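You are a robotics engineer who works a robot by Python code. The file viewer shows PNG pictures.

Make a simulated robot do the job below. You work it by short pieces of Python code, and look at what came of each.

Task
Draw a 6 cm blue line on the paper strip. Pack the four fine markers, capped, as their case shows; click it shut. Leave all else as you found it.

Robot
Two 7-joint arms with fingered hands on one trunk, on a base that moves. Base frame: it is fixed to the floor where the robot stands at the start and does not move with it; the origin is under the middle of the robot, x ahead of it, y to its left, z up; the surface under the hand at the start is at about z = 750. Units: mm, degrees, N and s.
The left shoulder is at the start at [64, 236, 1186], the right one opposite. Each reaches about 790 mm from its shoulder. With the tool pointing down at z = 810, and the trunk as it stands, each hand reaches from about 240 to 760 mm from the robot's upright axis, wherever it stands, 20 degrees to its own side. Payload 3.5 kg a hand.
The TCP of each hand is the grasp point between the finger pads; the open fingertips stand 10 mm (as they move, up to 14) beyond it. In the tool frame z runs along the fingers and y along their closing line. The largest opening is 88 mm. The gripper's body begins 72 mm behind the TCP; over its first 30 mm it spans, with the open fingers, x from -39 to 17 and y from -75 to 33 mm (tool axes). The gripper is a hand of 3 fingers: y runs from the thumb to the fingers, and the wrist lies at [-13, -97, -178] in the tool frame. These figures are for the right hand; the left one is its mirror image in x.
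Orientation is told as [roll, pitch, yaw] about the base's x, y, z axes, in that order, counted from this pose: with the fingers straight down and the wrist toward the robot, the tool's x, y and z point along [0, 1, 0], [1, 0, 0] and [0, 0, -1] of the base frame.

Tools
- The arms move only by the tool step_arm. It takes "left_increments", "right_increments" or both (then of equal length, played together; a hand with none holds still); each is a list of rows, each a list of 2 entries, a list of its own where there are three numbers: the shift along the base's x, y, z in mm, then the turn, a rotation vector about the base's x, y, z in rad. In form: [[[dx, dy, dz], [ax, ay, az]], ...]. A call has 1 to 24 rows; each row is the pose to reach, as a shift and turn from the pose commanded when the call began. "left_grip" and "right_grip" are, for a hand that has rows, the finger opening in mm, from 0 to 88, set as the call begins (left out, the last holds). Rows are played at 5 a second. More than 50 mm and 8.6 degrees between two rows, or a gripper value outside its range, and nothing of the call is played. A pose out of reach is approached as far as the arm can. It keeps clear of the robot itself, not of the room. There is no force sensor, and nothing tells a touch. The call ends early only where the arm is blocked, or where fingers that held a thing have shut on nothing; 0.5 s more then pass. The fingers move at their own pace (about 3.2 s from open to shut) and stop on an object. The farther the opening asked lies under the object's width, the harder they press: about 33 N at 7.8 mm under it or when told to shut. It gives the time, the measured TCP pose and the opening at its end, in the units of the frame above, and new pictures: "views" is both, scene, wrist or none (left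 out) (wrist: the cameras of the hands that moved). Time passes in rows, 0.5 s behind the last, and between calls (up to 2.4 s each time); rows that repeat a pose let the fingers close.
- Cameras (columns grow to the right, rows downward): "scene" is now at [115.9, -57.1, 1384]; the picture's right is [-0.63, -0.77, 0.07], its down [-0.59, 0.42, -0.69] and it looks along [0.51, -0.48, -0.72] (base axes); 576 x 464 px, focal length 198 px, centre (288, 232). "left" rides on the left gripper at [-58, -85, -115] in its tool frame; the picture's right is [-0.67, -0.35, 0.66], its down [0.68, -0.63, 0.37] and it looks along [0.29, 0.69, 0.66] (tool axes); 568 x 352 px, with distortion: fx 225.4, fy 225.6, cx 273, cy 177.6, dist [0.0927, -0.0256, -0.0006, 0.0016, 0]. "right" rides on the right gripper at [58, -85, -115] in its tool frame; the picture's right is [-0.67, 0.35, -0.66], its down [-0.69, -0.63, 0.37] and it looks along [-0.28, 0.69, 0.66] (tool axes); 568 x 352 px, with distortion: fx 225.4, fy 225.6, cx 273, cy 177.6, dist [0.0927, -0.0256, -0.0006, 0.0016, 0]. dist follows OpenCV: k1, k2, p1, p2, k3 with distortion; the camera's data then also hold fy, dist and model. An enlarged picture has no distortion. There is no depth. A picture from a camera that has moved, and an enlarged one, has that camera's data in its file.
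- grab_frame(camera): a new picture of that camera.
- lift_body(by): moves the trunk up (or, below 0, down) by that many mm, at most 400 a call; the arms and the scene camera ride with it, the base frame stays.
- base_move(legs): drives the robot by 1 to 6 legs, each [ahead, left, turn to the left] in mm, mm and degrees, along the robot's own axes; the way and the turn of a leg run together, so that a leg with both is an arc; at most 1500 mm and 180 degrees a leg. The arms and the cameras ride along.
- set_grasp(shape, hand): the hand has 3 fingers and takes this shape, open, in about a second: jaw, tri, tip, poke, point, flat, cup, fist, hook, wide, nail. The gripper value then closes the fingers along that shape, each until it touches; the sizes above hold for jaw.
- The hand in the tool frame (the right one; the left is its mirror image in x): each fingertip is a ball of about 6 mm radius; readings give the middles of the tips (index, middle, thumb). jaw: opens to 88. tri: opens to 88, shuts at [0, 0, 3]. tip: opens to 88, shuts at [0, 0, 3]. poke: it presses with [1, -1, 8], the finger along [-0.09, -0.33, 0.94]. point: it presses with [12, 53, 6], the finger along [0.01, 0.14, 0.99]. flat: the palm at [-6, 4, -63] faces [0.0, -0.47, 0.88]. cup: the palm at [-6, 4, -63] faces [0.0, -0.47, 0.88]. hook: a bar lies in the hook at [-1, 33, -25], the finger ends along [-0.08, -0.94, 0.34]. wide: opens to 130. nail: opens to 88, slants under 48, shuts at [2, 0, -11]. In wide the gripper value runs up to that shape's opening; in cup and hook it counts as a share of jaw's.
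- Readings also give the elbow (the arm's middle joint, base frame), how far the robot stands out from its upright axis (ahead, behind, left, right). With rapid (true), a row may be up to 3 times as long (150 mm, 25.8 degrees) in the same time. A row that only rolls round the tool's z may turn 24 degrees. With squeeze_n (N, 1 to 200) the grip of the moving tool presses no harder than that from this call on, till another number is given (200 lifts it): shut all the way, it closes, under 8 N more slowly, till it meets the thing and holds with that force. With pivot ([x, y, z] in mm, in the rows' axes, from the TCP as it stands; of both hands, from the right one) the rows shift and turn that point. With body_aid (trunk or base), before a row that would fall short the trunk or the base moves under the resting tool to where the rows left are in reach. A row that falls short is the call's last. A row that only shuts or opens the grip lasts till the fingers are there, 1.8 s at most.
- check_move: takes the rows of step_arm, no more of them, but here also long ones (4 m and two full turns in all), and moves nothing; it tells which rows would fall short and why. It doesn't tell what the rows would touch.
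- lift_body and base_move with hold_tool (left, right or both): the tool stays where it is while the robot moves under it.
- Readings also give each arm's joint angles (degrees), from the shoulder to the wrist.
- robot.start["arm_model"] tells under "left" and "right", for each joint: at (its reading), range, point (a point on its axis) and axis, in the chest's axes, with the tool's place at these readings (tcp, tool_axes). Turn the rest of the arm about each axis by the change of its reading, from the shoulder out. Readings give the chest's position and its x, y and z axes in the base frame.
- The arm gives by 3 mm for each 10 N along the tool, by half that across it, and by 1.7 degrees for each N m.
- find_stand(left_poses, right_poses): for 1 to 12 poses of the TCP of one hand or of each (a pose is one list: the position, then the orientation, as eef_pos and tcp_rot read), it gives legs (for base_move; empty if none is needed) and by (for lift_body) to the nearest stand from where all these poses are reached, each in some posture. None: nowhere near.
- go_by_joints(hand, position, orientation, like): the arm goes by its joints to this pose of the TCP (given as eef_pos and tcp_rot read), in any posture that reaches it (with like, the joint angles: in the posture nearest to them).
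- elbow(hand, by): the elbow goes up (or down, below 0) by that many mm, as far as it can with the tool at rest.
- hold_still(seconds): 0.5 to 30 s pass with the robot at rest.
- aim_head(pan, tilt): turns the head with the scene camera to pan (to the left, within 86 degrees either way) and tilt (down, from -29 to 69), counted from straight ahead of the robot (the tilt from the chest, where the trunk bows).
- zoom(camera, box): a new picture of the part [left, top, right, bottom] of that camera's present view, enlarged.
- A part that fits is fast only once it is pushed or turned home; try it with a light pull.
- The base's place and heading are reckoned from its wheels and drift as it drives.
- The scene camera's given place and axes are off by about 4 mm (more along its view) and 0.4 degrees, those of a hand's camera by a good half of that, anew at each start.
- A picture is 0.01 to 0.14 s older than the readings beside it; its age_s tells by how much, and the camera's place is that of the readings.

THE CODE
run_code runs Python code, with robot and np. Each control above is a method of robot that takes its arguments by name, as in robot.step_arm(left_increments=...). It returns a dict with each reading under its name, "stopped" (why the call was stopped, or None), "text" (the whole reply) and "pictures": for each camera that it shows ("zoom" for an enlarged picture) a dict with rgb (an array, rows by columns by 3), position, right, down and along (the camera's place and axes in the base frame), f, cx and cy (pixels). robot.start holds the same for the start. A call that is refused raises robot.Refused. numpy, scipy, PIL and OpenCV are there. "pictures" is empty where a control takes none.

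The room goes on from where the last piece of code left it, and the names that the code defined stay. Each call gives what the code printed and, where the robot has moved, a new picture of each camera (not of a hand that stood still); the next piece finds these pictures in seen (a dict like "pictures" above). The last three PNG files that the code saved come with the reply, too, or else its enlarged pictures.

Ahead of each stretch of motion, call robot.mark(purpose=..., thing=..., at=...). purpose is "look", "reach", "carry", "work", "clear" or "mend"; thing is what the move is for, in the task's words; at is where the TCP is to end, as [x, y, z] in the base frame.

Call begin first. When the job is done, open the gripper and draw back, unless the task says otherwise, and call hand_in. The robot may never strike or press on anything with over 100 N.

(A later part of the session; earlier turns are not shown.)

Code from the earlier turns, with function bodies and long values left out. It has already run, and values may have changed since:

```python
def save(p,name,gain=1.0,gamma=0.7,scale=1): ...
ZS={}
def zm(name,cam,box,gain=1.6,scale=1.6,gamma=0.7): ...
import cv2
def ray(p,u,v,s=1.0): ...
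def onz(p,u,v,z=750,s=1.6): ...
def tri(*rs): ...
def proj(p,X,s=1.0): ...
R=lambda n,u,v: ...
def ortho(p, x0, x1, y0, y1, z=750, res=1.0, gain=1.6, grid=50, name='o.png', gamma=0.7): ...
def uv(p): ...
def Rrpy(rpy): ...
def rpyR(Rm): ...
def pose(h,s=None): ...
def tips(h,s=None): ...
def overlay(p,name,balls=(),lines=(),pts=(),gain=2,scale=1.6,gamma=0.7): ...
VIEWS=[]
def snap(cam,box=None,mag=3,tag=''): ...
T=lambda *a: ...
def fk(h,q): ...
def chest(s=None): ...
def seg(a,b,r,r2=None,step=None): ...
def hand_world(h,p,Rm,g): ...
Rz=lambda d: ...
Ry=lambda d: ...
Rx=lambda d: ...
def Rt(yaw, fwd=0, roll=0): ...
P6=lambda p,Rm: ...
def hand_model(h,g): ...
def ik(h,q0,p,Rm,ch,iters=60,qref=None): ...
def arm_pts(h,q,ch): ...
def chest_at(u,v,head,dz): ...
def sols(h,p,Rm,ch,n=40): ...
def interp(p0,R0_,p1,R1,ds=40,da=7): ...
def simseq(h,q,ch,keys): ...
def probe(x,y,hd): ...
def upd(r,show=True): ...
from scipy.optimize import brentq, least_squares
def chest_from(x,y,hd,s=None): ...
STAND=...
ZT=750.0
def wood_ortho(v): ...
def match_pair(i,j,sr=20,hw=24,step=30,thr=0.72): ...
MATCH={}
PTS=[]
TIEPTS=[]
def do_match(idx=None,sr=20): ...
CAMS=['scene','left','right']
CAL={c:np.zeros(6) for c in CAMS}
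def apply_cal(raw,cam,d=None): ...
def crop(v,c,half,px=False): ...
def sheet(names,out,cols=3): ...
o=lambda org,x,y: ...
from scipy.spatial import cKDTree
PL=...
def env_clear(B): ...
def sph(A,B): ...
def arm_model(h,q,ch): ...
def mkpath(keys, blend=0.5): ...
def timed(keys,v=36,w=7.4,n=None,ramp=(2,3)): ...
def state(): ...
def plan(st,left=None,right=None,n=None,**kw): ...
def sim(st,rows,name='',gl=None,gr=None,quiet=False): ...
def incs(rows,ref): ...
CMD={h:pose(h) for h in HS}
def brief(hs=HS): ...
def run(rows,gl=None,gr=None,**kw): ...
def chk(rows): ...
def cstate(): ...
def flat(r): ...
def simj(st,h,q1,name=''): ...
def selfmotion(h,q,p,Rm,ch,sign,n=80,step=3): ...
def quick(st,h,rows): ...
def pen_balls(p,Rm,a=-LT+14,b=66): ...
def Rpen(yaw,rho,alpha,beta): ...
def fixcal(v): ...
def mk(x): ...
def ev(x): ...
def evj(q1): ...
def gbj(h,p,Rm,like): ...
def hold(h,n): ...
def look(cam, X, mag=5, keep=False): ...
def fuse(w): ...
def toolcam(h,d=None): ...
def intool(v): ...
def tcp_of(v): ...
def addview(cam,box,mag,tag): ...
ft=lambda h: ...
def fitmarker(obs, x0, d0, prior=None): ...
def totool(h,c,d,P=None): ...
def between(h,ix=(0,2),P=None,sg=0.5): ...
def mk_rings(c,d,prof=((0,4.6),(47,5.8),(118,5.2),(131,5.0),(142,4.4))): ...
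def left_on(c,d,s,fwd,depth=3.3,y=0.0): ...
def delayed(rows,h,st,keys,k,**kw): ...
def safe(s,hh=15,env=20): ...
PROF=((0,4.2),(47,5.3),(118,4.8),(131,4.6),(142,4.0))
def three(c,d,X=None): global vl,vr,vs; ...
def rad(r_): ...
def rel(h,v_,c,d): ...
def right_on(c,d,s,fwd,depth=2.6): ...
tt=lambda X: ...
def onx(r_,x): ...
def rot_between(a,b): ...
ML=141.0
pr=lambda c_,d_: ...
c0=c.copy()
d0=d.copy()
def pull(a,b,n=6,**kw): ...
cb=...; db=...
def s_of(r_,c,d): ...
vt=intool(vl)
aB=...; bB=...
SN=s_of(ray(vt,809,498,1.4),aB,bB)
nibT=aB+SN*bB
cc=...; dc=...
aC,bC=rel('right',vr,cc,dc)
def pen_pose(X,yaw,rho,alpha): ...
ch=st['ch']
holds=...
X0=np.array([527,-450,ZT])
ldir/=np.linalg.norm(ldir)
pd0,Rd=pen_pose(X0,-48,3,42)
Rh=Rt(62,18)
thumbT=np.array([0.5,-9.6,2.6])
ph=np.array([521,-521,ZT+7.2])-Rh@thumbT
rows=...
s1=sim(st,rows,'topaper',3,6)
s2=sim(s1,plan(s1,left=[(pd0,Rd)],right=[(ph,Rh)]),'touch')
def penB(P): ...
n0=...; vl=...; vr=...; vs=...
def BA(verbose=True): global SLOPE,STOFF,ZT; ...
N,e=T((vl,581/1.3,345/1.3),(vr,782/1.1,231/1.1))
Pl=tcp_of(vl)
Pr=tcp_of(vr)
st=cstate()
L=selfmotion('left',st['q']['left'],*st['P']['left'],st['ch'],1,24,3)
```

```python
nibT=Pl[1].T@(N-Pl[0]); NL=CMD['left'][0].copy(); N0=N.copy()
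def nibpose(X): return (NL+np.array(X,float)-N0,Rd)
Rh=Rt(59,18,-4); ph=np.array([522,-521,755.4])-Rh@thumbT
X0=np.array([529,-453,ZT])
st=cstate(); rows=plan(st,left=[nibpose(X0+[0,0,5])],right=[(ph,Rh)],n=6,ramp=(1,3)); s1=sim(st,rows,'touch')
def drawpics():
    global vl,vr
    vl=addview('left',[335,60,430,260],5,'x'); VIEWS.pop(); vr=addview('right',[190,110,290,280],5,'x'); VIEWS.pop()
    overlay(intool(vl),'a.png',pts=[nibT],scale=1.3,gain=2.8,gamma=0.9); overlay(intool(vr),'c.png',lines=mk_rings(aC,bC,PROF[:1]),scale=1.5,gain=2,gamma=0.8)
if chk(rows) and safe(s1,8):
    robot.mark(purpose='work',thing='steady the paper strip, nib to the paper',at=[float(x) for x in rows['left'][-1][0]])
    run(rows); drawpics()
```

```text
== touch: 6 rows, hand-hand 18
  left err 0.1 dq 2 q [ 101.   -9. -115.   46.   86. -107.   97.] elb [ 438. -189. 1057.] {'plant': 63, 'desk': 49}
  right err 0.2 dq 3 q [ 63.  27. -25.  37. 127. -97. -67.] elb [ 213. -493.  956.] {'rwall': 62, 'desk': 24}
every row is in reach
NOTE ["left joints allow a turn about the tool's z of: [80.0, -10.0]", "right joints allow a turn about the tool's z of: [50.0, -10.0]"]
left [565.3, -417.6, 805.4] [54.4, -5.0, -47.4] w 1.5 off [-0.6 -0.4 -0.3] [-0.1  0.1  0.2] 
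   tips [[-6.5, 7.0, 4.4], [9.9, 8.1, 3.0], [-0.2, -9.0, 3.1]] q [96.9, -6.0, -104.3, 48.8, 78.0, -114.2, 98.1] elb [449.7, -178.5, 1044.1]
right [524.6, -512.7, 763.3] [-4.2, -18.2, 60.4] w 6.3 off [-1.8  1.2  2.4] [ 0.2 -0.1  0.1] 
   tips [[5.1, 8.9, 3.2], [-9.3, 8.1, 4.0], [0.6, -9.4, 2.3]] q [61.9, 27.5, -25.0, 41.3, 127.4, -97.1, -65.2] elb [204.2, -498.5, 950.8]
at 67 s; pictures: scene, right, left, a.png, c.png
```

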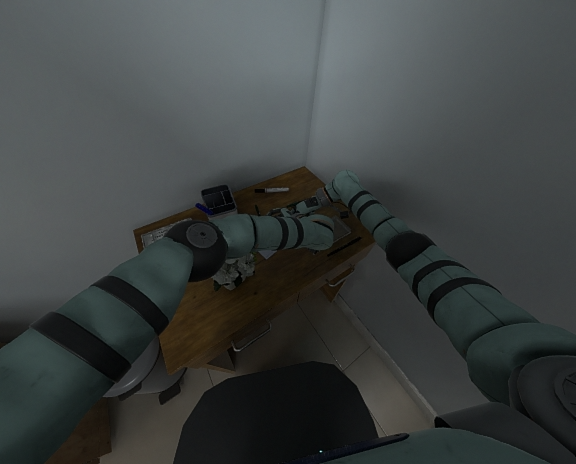

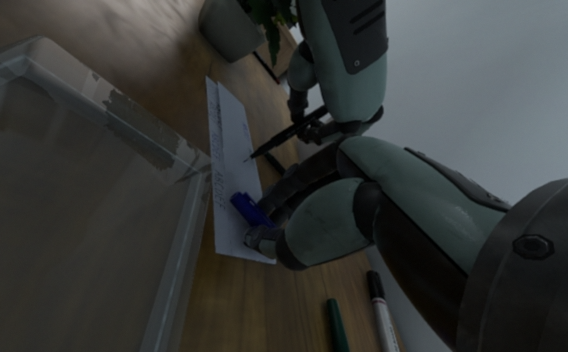

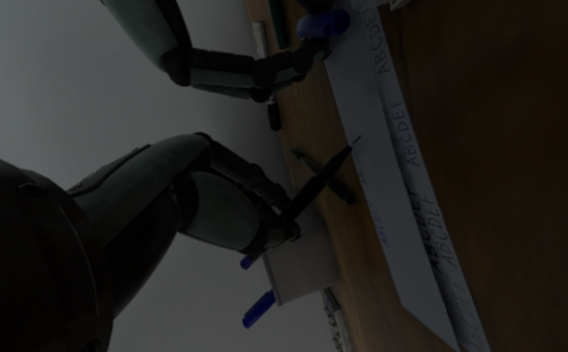

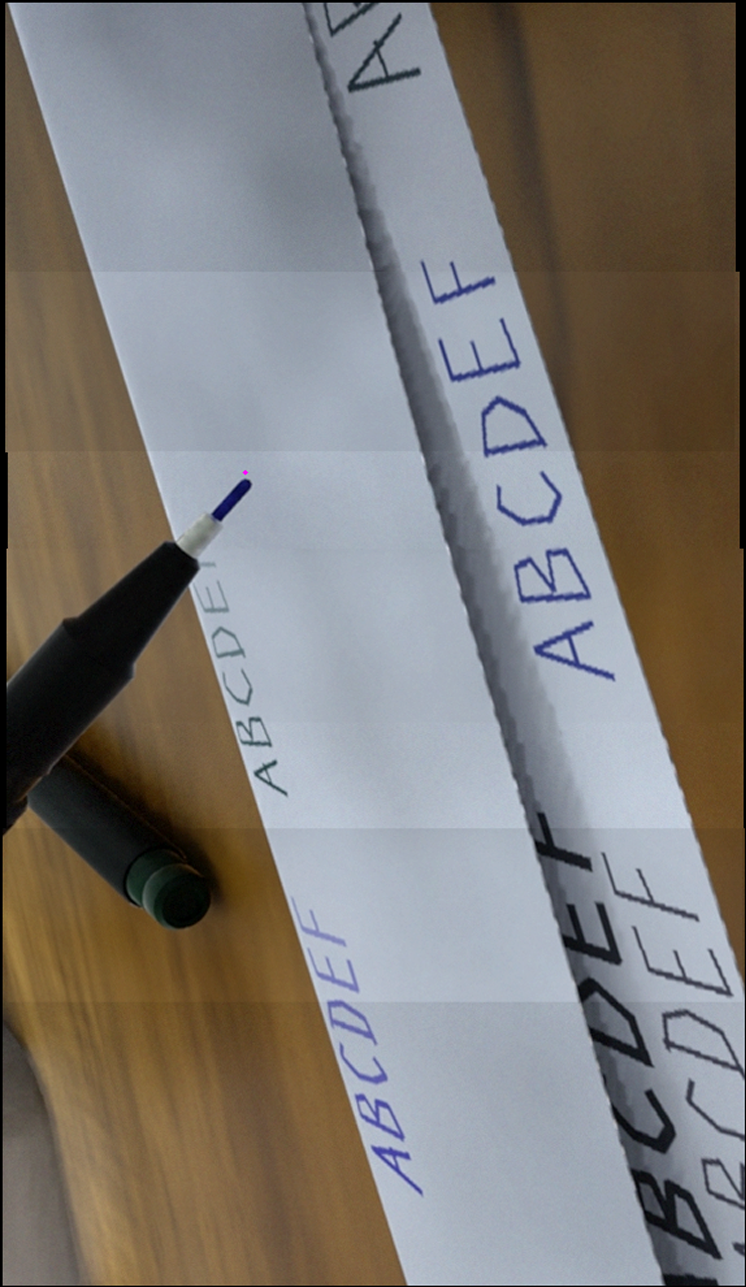

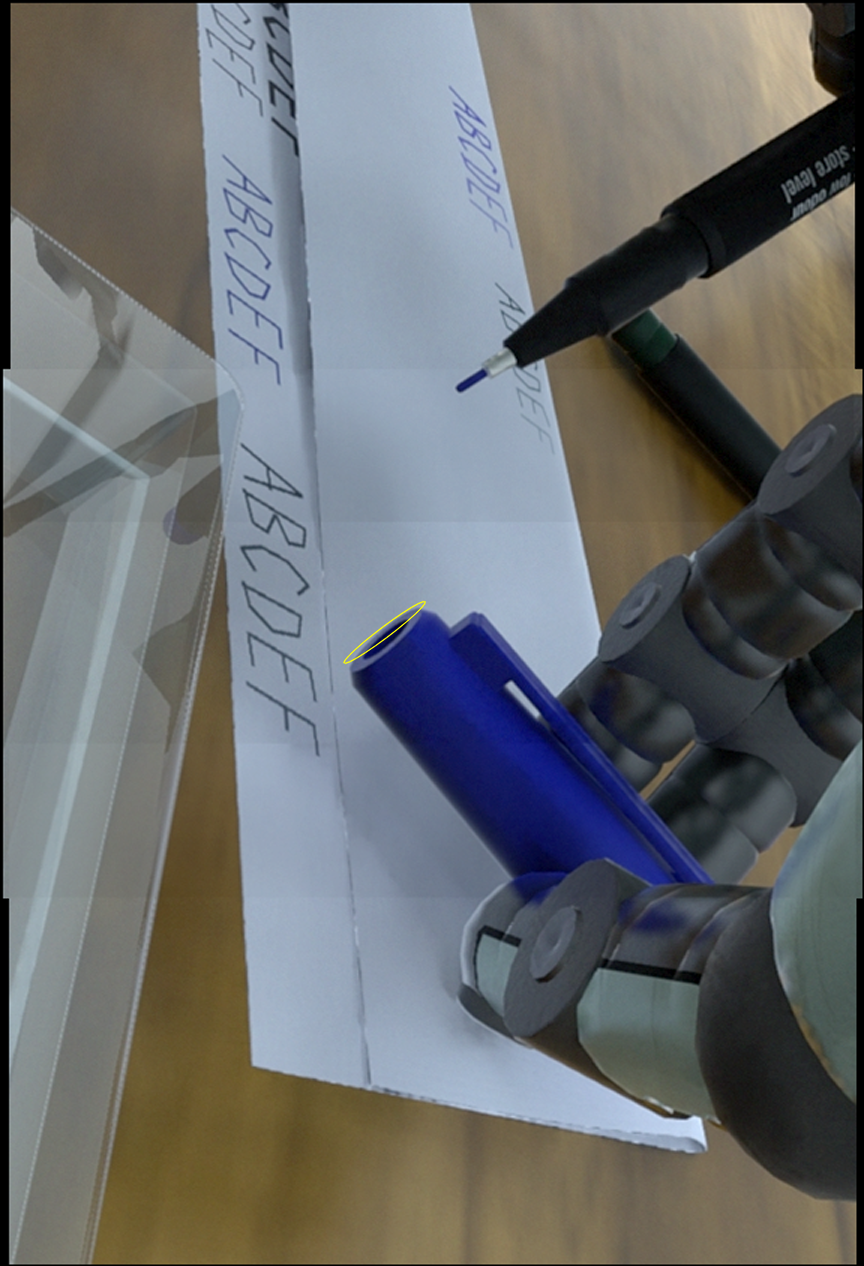

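```python
N,e=T((vl,249/1.3,480/1.3),(vr,457/1.5,390/1.5)); print('nib',N,e,'exp',X0+[0,0,5])
print('A',T((vl,613/1.3,679/1.3),(vr,223/1.5,156/1.5)),'F',T((vl,423/1.3,262/1.3),(vr,279/1.5,385/1.5)),'topA',T((vl,287/1.3,795/1.3),(vr,496/1.5,284/1.5)))
def nibpx(v,near,rad=60):
    a=v['rgb'].astype(float); m=(a[...,2]>1.7*a[...,0]+2)&(a[...,2]>1.7*a[...,1]+2)
    Y,X=np.nonzero(m); k=np.hypot(X-near[0],Y-near[1])<rad; return np.array([X[k].mean(),Y[k].mean()])+.5,k.sum()
nb0=nibpx(vl,(180,383),25); print(nb0); VD0=(vl,vr)
robot.mark(purpose='work',thing='set the blue nib on the paper strip',at=[float(x) for x in nibpose(X0)[0]])
run(plan(cstate(),left=[nibpose(X0+[0,0,-1.0])],n=3,ramp=(0,2))); drawpics(); print(nibpx(vl,(175,378),25))
```

```text
nib [ 526.  -451.9  755. ] [0.0, 0.0] exp [ 529.  -453.   754.8]
A (array([ 498.9, -430.2,  750.4]), [0.1, 0.1]) F (array([ 503.9, -460.3,  750.2]), [0.1, 0.1]) topA (array([ 540.1, -425. ,  753.3]), [0.0, 0.0])
(array([178.2, 384.7]), np.int64(304))
NOTE ["left joints allow a turn about the tool's z of: [80.0, -10.0]"]
left [564.9, -417.1, 800.2] [54.6, -5.0, -47.5] w 1.5 off [-1.   0.1  0.5] [-0.  -0.1  0.1] 
   tips [[-5.6, 5.8, 4.2], [9.9, 8.1, 3.0], [-0.2, -9.0, 3.1]] q [93.3, -6.4, -99.7, 47.1, 72.2, -115.6, 96.4] elb [451.2, -175.0, 1026.2]
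(array([169.6, 381.2]), np.int64(315))
at 68 s; pictures: scene, left, a.png, c.png
```

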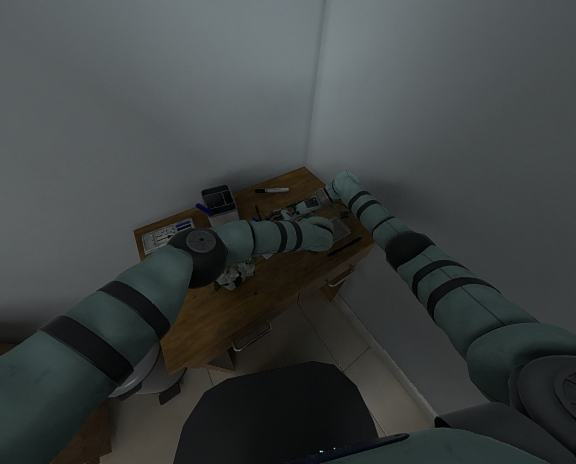

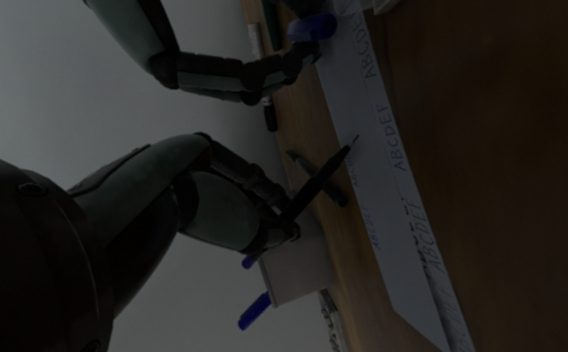

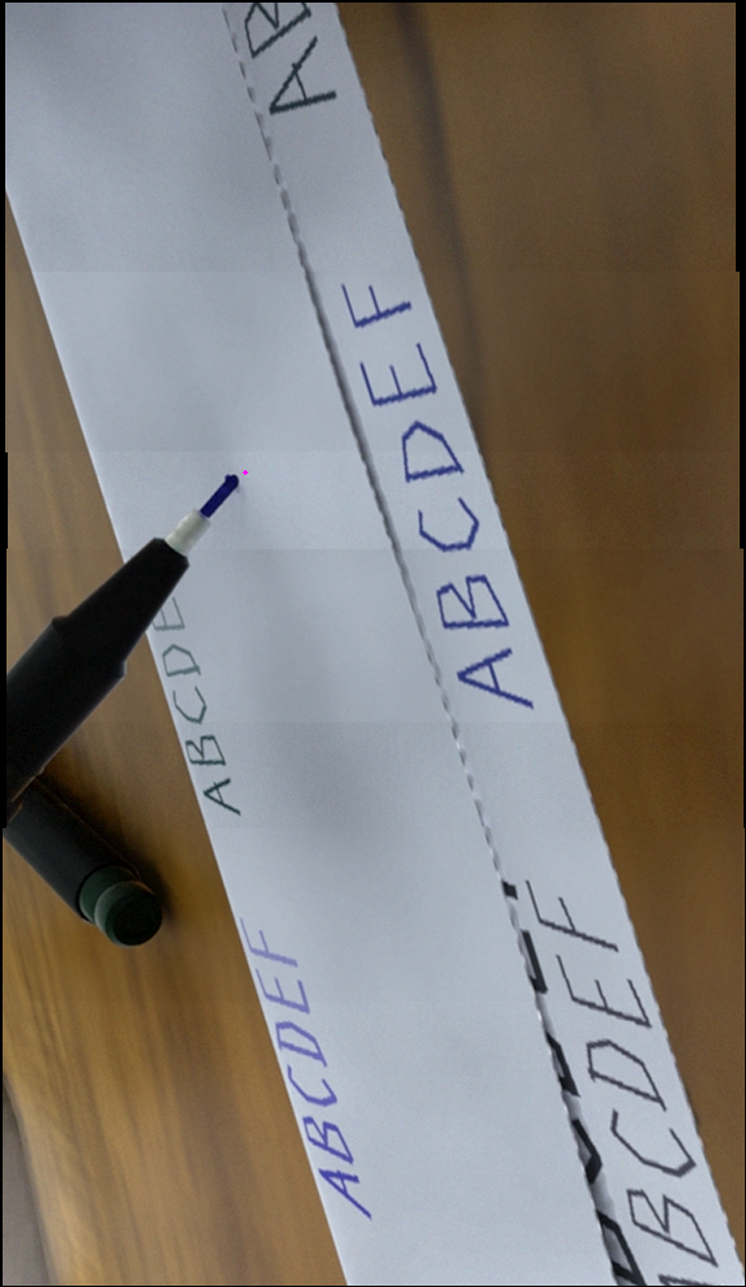

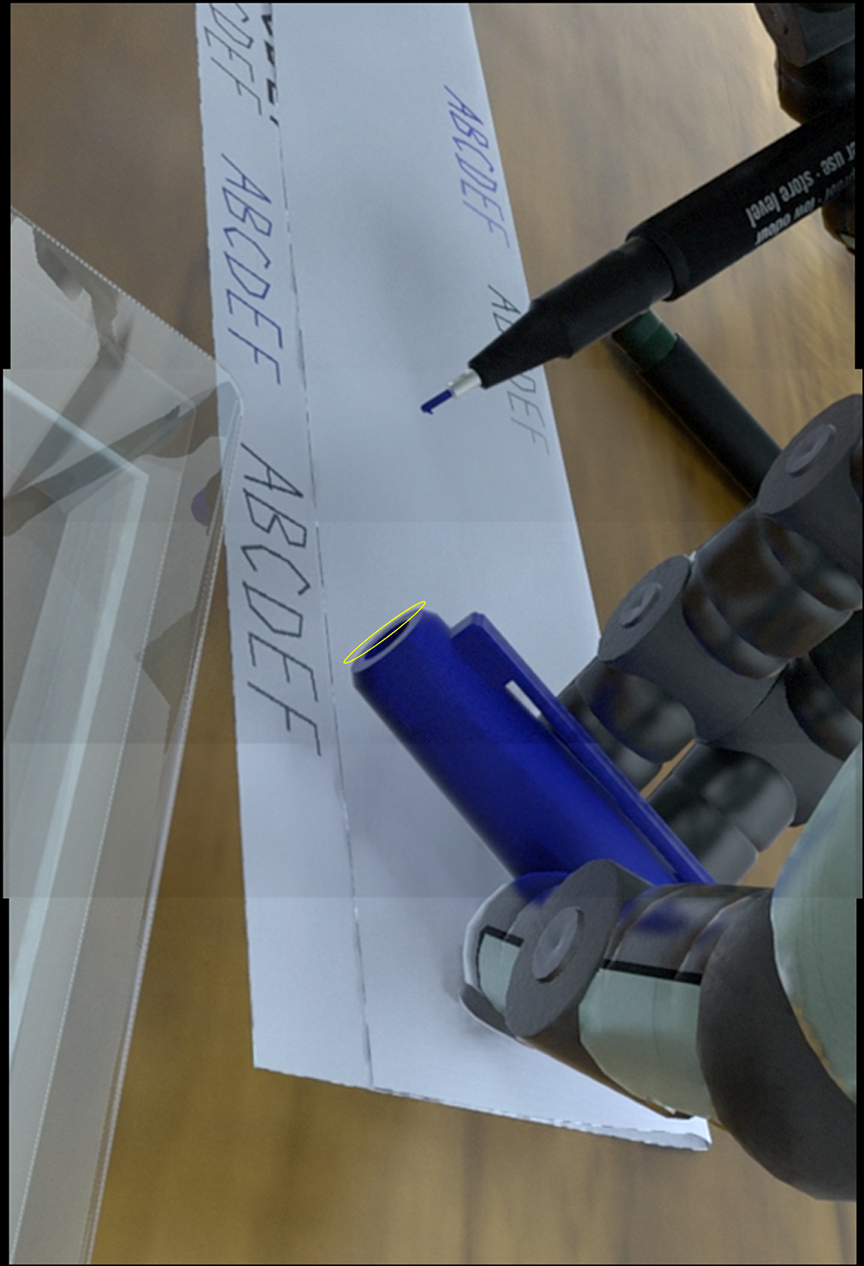

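```python
Ns,e=T((vl,235/1.3,479/1.3),(vr,424/1.5,409/1.5)); print('nib on paper',Ns,e)
tv=ZS['trunk']
for px in [(1065,402),(1080,422),(1020,425),(965,480),(955,520)]:
    o,e_=ray(tv,*px,2); print([ (o+e_*(y-o[1])/e_[1]).round(0) for y in (-265,-220)])
PL=PL[PL[:,2]<=915]; PLT=cKDTree(PL)
P0=CMD['left']; piv=P0[0]+(Ns-tcp_of(vl)[0])
def stroke(s,dz=0):
    Q=Rz(13*s/60); return (piv+s*ldir+[0,0,dz]+Q@(P0[0]-piv),Q@P0[1])
st=cstate(); ss=np.cumsum([1.5,3,4.5]+[5.5]*7+[4.5,3,1.5]); ss*=52/ss[-1]
rows={'left':[stroke(s,-0.5*min(1,s/10)) for s in ss]}
s1=sim(st,rows,'draw'); 
st2=dict(st); st2['q']=dict(st['q'],left=np.array([86,-6,-89,47,60,-120,93.])); s2=sim(st2,{'left':[stroke(s) for s in np.linspace(0,63,8)]},'draw, low elbow')
print('tail',env_clear(np.r_[penB(stroke(63)),[[500,-450,1000,10]]]))
if chk(rows) and safe(s1,8,12) and safe(s2,8,8):
    robot.mark(purpose='work',thing='draw the 6 cm blue line on the paper strip',at=[float(x) for x in stroke(60)[0]])
    run(rows)
    vl=addview('left',[280,10,420,220],4,'x'); VIEWS.pop(); vr=addview('right',[190,70,290,210],5,'x'); VIEWS.pop()
    overlay(intool(vl),'a.png',pts=[nibT],scale=1.3,gain=2.8,gamma=0.9); overlay(vr,'c.png',scale=1.7,gain=2,gamma=0.8)
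    ortho(vl,490,560,-480,-360,z=ZT+0.7,res=0.125,gain=3,grid=10,name='t0.png');ortho(vr,490,560,-480,-360,z=ZT+0.7,res=0.125,gain=2,grid=10,name='t1.png'); sheet(['t0.png','t1.png'],'b.png',1)
```

```text
nib on paper [ 525.4 -451.9  750.8] [0.2, 0.2]
[array([ 447., -265.,  896.]), array([ 466., -220.,  886.])]
[array([ 456., -265.,  895.]), array([ 476., -220.,  885.])]
[array([ 442., -265.,  881.]), array([ 460., -220.,  868.])]
[array([ 442., -265.,  853.]), array([ 461., -220.,  837.])]
[array([ 451., -265.,  840.]), array([ 470., -220.,  820.])]
== draw: 13 rows, hand-hand 18
  left err 0.2 dq 2 q [  91.   -1.  -97.   58.   88. -138.  118.] elb [ 479. -160. 1024.] {'plant': 28, 'holder': 78, 'desk': 43}
== draw, low elbow: 8 rows, hand-hand 17
  left err 0.0 dq 7 q [  77.   -0.  -76.   60.   75. -156.  120.] elb [ 479. -134.  969.] {'plant': 4, 'holder': 78, 'desk': 43}
tail {'plant': np.float64(20.662710904105424), 'holder': np.float64(96.8040262510746), 'rwall': np.float64(300.8252457989512), 'bwall': np.float64(264.8027855318152), 'desk': np.float64(240.21736585260373)}
every row is in reach
at 68 s; pictures: scene
```

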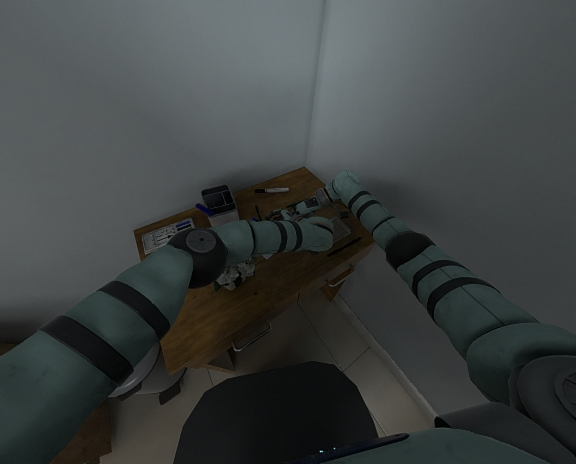

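```python
def linepics():
    global vl,vr
    vl=addview('left',[280,0,420,210],4,'x'); VIEWS.pop(); vr=addview('right',[190,70,290,210],5,'x'); VIEWS.pop()
    overlay(intool(vl),'a.png',pts=[nibT],scale=1.3,gain=2.8,gamma=0.9); overlay(vr,'c.png',scale=1.7,gain=2,gamma=0.8)
    ortho(vl,490,560,-480,-360,z=ZT+0.9,res=0.125,gain=3,grid=10,name='t0.png');ortho(vr,490,560,-480,-360,z=ZT+0.9,res=0.125,gain=2,grid=10,name='t1.png'); sheet(['t0.png','t1.png'],'b.png',1)
robot.mark(purpose='work',thing='draw the 6 cm blue line on the paper strip',at=[float(x) for x in stroke(60)[0]])
run(rows); linepics()
```

```text
NOTE ["left joints allow a turn about the tool's z of: [110.0, -20.0]"]
left [558.6, -358.4, 800.7] [54.6, -4.9, -36.2] w 1.5 off [-1.  -0.2  1.5] [0.1 0.  0.1] 
   tips [[-5.6, 5.8, 4.2], [9.9, 8.1, 3.0], [-0.2, -9.0, 3.1]] q [88.4, 0.4, -92.3, 59.8, 86.0, -143.1, 119.8] elb [482.0, -153.9, 1014.8]
at 71 s; pictures: scene, left, a.png, c.png, b.png
```

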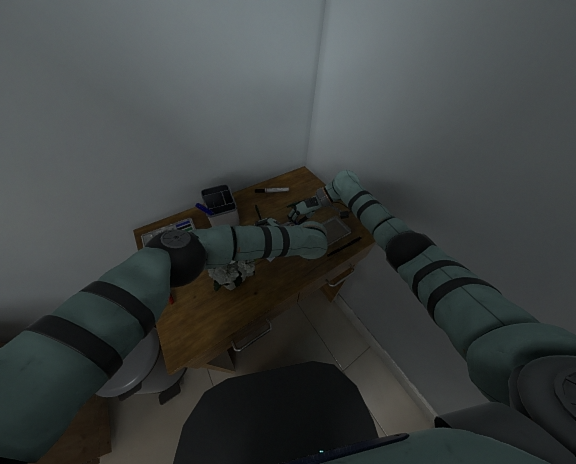

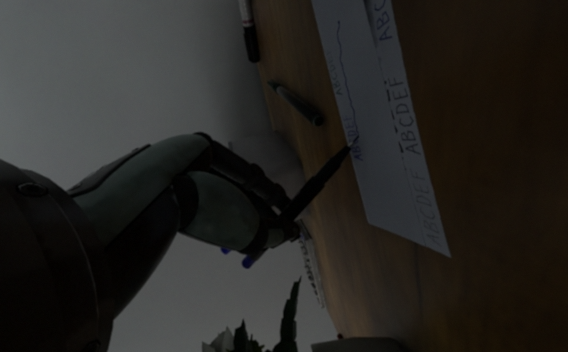

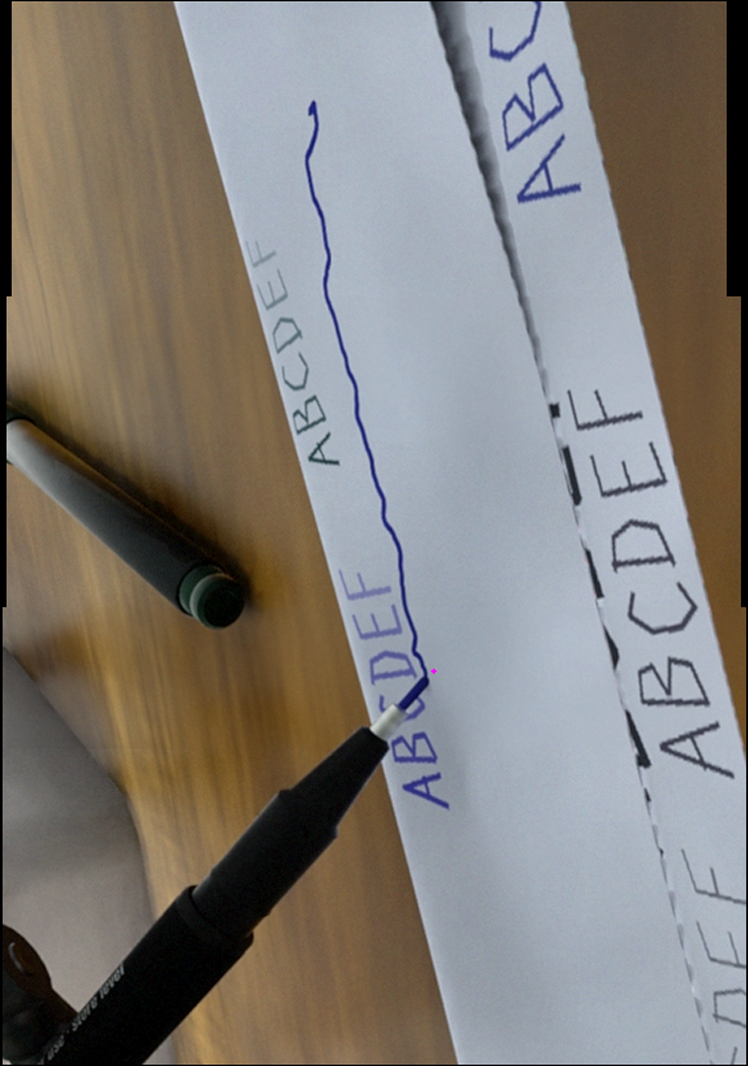

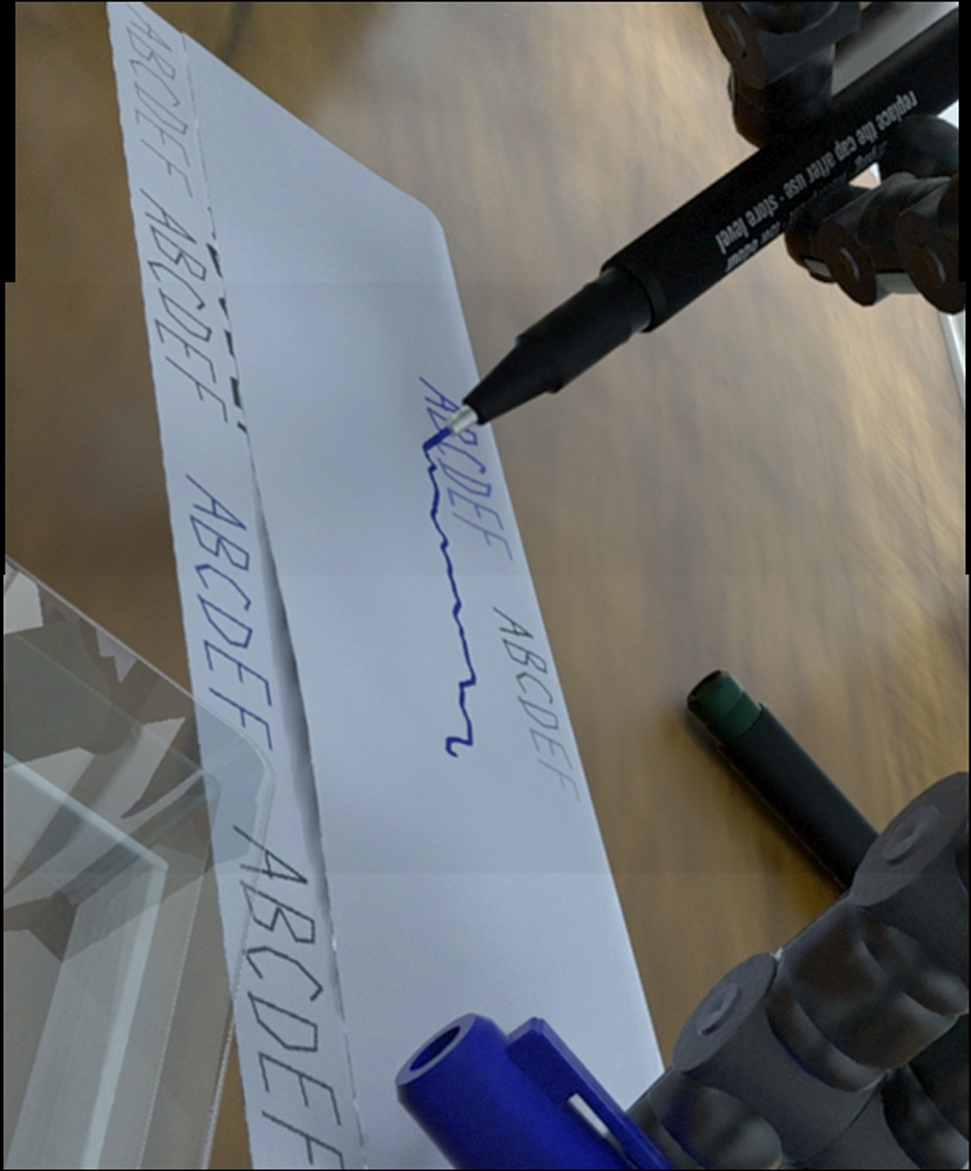

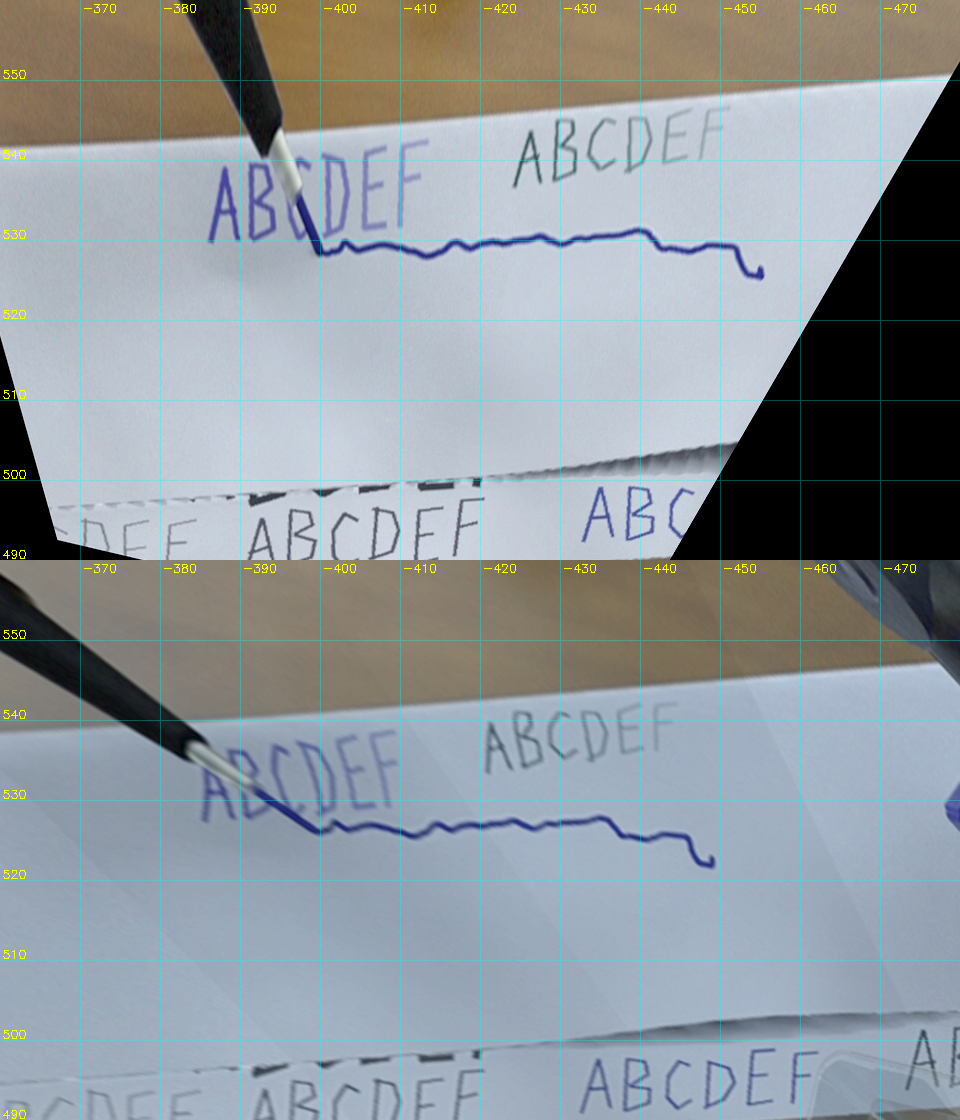

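```python
La,e1=T((vl,313/1.3,103/1.3),(vr,454/1.7,755/1.7)); Lb,e2=T((vl,426/1.3,679/1.3),(vr,425/1.7,447/1.7))
Ln=np.linalg.norm(La-Lb); print(La,e1,Lb,e2,'length',Ln)
rest=60-Ln
if 4<rest<12:
    dd=np.array([-0.1,1,0]); dd/=np.linalg.norm(dd); p,Rm=CMD['left']
    rows={'left':[(p+dd*rest*t,Rm) for t in (0.15,0.42,0.7,0.9,1.0)]+[(p+dd*rest+[0,0,z],Rm) for z in (1.5,5,11,16,18)]}
    s1=sim(cstate(),rows,'finish')
    robot.mark(purpose='work',thing='finish the 6 cm blue line on the paper strip',at=[float(x) for x in p+dd*rest])
    run(rows); linepics()
```

```text
[ 519.3 -453.   753.7] [0.3, 0.3] [ 525.6 -400.4  751.7] [0.5, 0.5] length 53.00202006851209
== finish: 10 rows, hand-hand 65
  left err 0.1 dq 2 q [  90.    3.  -91.   64.   90. -148.  123.] elb [ 494. -151. 1024.] {'plant': 20, 'desk': 43}
NOTE ["left joints allow a turn about the tool's z of: [110.0, -30.0]"]
left [559.4, -351.6, 818.1] [54.7, -4.9, -36.2] w 1.6 off [ 0.5 -0.4  0.9] [ 0.1 -0.   0.1] 
   tips [[-5.6, 5.8, 4.2], [9.9, 8.1, 3.0], [-0.2, -9.0, 3.1]] q [90.0, 3.4, -91.5, 65.6, 92.7, -149.6, 125.6] elb [494.6, -151.9, 1024.4]
at 73 s; pictures: scene, left, a.png, c.png, b.png
```

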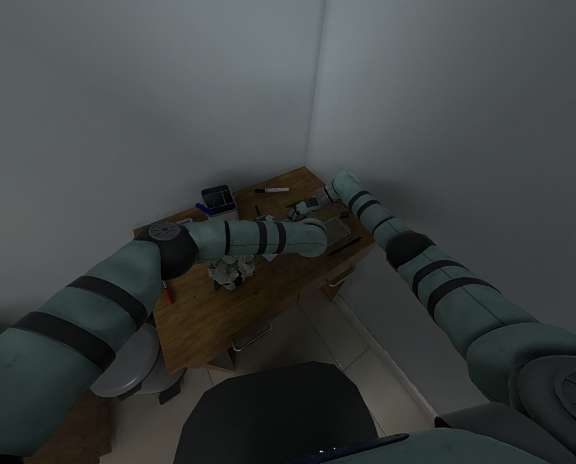

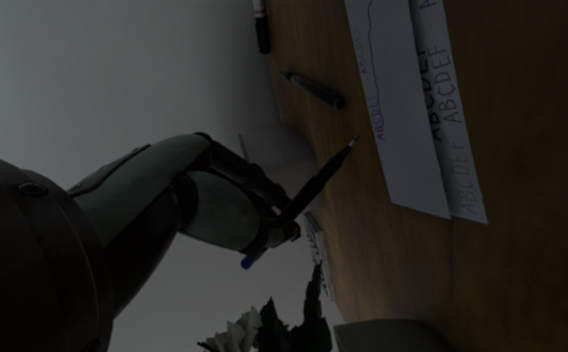

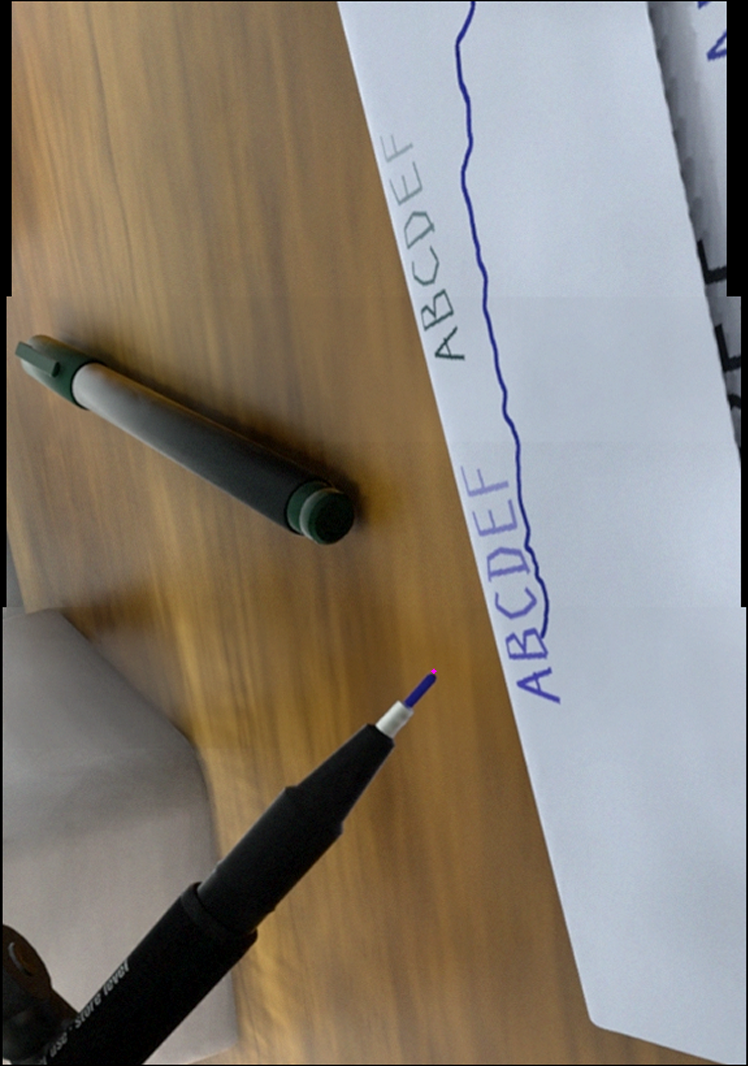

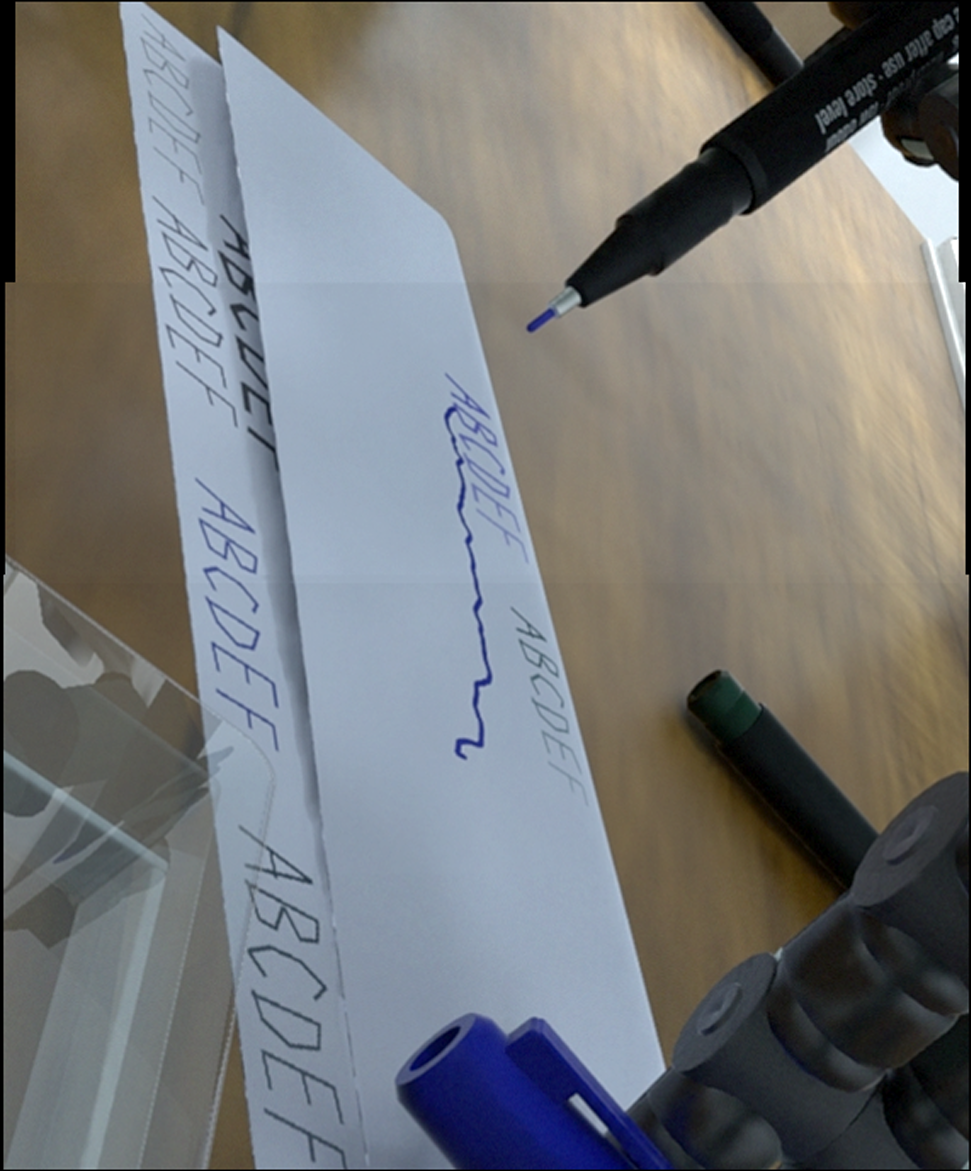

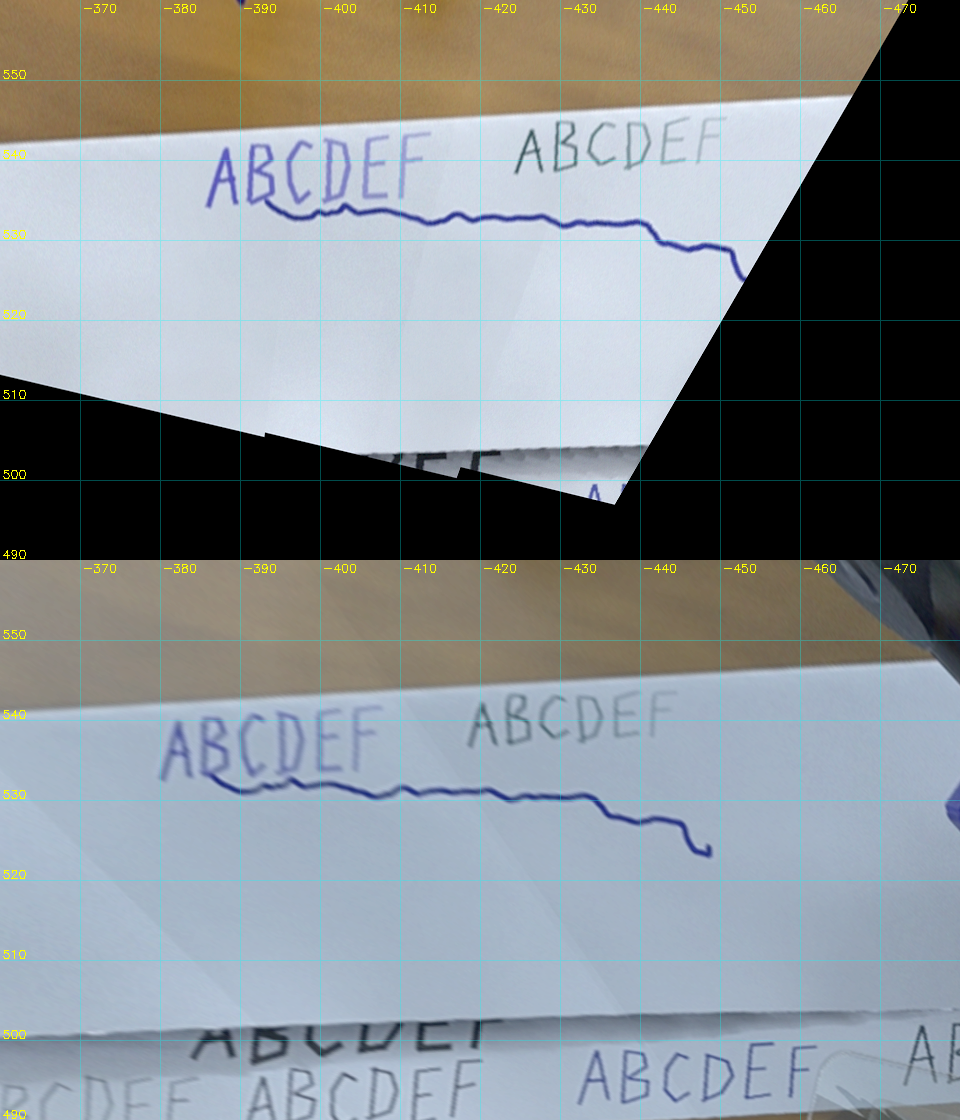

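```python
Lb,e2=T((vl,541/1.3,639/1.3),(vr,452/1.7,406/1.7)); La=onz(vr,465,758,753.8,1.7); print('line',La,Lb,e2,np.linalg.norm(La-Lb))
N,e=T((vl,434/1.3,675/1.3),(vr,529/1.7,330/1.7)); Pl=tcp_of(vl); n2=Pl[1].T@(N-Pl[0]); print('nibT',n2,e)
nibT=(nibT+n2)/2; bB=np.array([-0.3,-1.6,1.2])-nibT; bB/=np.linalg.norm(bB); aB=nibT-SN*bB; print(aB,bB*100)
bC=np.array([-.985,-.17,.015]); bC/=np.linalg.norm(bC); aC=np.array([26.7,2.6,2.6])
def barrel_pose(c,d,fwd):
    Rm=left_on(c,d,0,fwd)[1]@rot_between(bB,np.array([1.,0,0])); return c-Rm@aB,Rm
def cap_pose(c,d,fwd):
    Rm=right_on(c,d,0,fwd)[1]@rot_between(bC,np.array([-1.,0,0])); return c-Rm@aC,Rm
d=Rz(-30)@Ry(8)@np.array([1.,0,0]); c=np.array([405,-445,895.])
PLc=barrel_pose(c+24*d,d,15); PRc=cap_pose(c-24*d,d,20)
print(PLc[0],rpyR(PLc[1]),PRc[0],rpyR(PRc[1]))
st=cstate(); pL,RL_=CMD['left']; pR,RR_=CMD['right']
rows=plan(st,left=[(pL+[5,-30,55],RL_),(np.array([550,-455,895]),Rt(-85,8,22)),(PLc[0]+22*d,PLc[1]),PLc],w=7)
rr=timed([st['P']['right'],(pR+[0,0,35],RR_),(PRc[0]-20*d+[0,-15,-15],PRc[1]),PRc],n=len(rows['left'])-2,ramp=(4,3)); rows['right']=rr+[rr[-1]]*2
s1=sim(st,rows,'torecap',3,6)
def capB(P): return np.array(seg(P[0]+P[1]@(aC+4*bC),P[0]+P[1]@(aC+43*bC),5.4))
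def penB(P): return np.array(seg(P[0]+P[1]@nibT,P[0]+P[1]@(aB+32*bB),1.5,3.5)+seg(P[0]+P[1]@(aB+32*bB),P[0]+P[1]@(aB+141*bB),5))
pv=[round(sph(penB(a),np.r_[hand_world('right',*b,6),capB(b)])) for a,b in zip(rows['left'],rows['right'])]; pe=min(min(env_clear(np.r_[penB(a),[[500,-450,1000,10]]]).values()) for a in rows['left']); print(pv,pe)
s2=sim(s1,plan(s1,left=[barrel_pose(c-6*d,d,15)],right=[cap_pose(c+6*d,d,20)]),'push')
if chk(rows) and safe(s1,12,15) and min(pv)>8 and pe>12:
    robot.mark(purpose='carry',thing='blue fine marker and its cap together',at=[float(x) for x in PLc[0]])
    run(rows)
    def cappics(cb,db,cc,dc):
        global vr,vl,vs
        L=mk_rings(cb,db,((13.4,.5),(20.8,1.6),(31.7,3.3),(47.3,4.8),(141,4)))+mk_rings(cc,dc,PROF[:2])
        vr=addview('right',[200,150,430,352],4,'x'); VIEWS.pop(); overlay(vr,'c.png',lines=L,scale=1.3,gain=2.5)
        vl=addview('left',[225,0,530,290],3,'x'); VIEWS.pop(); overlay(vl,'a.png',lines=L,scale=1.5,gain=4)
        vs=look('scene',c+50*d,6); vs=crop(vs,c+50*d,(200,150)); overlay(vs,'b.png',lines=L,scale=3)
    inw=lambda h,a,b:(CMD[h][0]+CMD[h][1]@a,CMD[h][1]@b)
    cappics(*inw('left',aB,bB),*inw('right',aC,bC))
```

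```text
line [ 520.3 -453.1  753.8] [ 528.2 -393.6  754.5] [0.5, 0.5] 60.028977552565685
nibT [-71.   -5.2 -13.7] [0.2, 0.2]
[-84.3  -4.6 -15.3] [98.1  3.4 19.3]
[ 498.7 -500.5  881.3] [   2.3  -14.7 -115.8] [ 408.2 -445.9  898.1] [  4.  -20.9  67.5]
== torecap: 19 rows, hand-hand 40
  left err 0.2 dq 17 q [ 86.  20. -66.  64. 108. -47. -18.] elb [ 566.  -91. 1041.] {'plant': 31, 'desk': 71}
  right err 0.1 dq 6 q [  51.   49.  -26.   90.  149. -104.  -32.] elb [  96. -551.  966.] {'rwall': 59, 'desk': 27}
[81, 68, 54, 44, 33, 23, 15, 11, 8, 6, 12, 21, 31, 42, 43, 35, 29, 20, 11] 32.31097060158395
== push: 3 rows, hand-hand -1
  left err 0.0 dq 5 q [ 87.  24. -69.  74. 102. -44.  -8.] elb [ 577.  -78. 1048.] {'plant': 78}
  right err 0.1 dq 4 q [  56.   46.  -28.   81.  149. -107.  -34.] elb [ 123. -547.  972.] {'rwall': 63}
every row is in reach
at 73 s; pictures: scene
```

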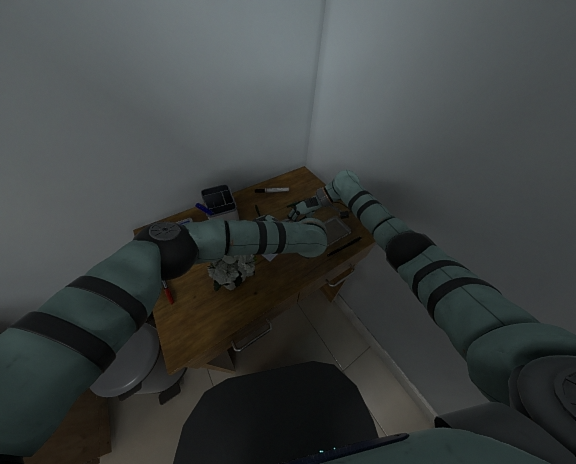

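```python
FL,FR=30,32
d=Rz(-33)@Ry(6)@np.array([1.,0,0]); c=np.array([400,-440,905.])
PLc=barrel_pose(c+24*d,d,FL); PRc=cap_pose(c-24*d,d,FR)
st=cstate()
rows=plan(st,left=[(pL+[5,-25,60],RL_),(np.array([560,-430,905]),Rt(-85,12,22)),(PLc[0]+25*d,PLc[1]),PLc],w=7)
rr=timed([st['P']['right'],(pR+[-5,0,30],RR_),(PRc[0]-20*d+[0,-25,-25],PRc[1]),PRc],n=len(rows['left'])-4,ramp=(4,3)); rows['right']=rr+[rr[-1]]*4
s1=sim(st,rows,'torecap',3,6)
pv=[round(sph(penB(a),np.r_[hand_world('right',*b,6),capB(b)])) for a,b in zip(rows['left'],rows['right'])]; pe=min(min(env_clear(np.r_[penB(a),[[500,-450,1000,10]]]).values()) for a in rows['left']); print(pv,pe)
s2=sim(s1,plan(s1,left=[barrel_pose(c-5*d,d,FL)],right=[cap_pose(c+5*d,d,FR)]),'push')
def cappics(cb,db,cc,dc):
    global vr,vl,vs
    L=mk_rings(cb,db,((13.4,.5),(20.8,1.6),(31.7,3.3),(47.3,4.8),(141,4)))+mk_rings(cc,dc,PROF[:2])
    vr=addview('right',[200,150,430,352],4,'x'); VIEWS.pop(); overlay(vr,'c.png',lines=L,scale=1.3,gain=2.5)
    vl=addview('left',[225,0,530,290],3,'x'); VIEWS.pop(); overlay(vl,'a.png',lines=L,scale=1.5,gain=4)
    vs=look('scene',c+50*d,6); vs=crop(vs,c+50*d,(200,150)); overlay(vs,'b.png',lines=L,scale=3)
inw=lambda h,a,b:(CMD[h][0]+CMD[h][1]@a,CMD[h][1]@b)
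if chk(rows) and safe(s1,12,15) and min(pv)>8 and pe>12 and s2['hh']>3:
    robot.mark(purpose='carry',thing='blue fine marker and its cap together',at=[float(x) for x in PLc[0]])
    run(rows)
    cappics(*inw('left',aB,bB),*inw('right',aC,bC))
```

```text
== torecap: 20 rows, hand-hand 61
  left err 0.2 dq 29 q [ 82.  25. -67.  71. 119. -31. -37.] elb [ 581.  -62. 1024.] {'plant': 30, 'desk': 71}
  right err 0.1 dq 6 q [ 43.  48. -18.  93. 151. -98. -38.] elb [  68. -539.  939.] {'rwall': 60, 'desk': 27}
[82, 71, 60, 52, 44, 39, 38, 37, 37, 40, 46, 53, 60, 57, 46, 39, 35, 31, 20, 11] 31.68718205374205
== push: 3 rows, hand-hand 5
  left err 0.0 dq 4 q [ 84.  29. -73.  80. 112. -23. -28.] elb [ 592.  -51. 1040.] {'plant': 53}
  right err 0.2 dq 4 q [  48.   45.  -20.   84.  152. -101.  -40.] elb [  94. -539.  945.] {'rwall': 66}
every row is in reach
NOTE ["left joints allow a turn about the tool's z of: [50.0, -10.0]", "right joints allow a turn about the tool's z of: [160.0, -20.0]"]
left [492.0, -500.7, 895.3] [3.1, -29.5, -117.0] w 2.5 off [ 0.7 -0.5 -0.1] [ 0.2 -0.1  0.3] 
   tips [[-4.7, 6.8, 4.0], [9.0, 8.9, 1.8], [-0.2, -9.0, 3.1]] q [81.0, 25.6, -65.9, 72.4, 116.2, -31.2, -34.4] elb [576.4, -54.6, 1025.4]
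right [402.1, -441.0, 908.6] [0.1, -32.7, 64.8] w 6.3 off [-0.5  0.6  0.3] [ 0.3 -0.1  0. ] 
   tips [[5.1, 8.9, 3.2], [-9.3, 8.1, 4.0], [0.6, -9.4, 2.3]] q [42.2, 48.0, -17.6, 94.1, 150.3, -97.2, -38.1] elb [59.5, -540.3, 938.5]
at 78 s; pictures: scene, right, left, c.png, a.png, b.png
```

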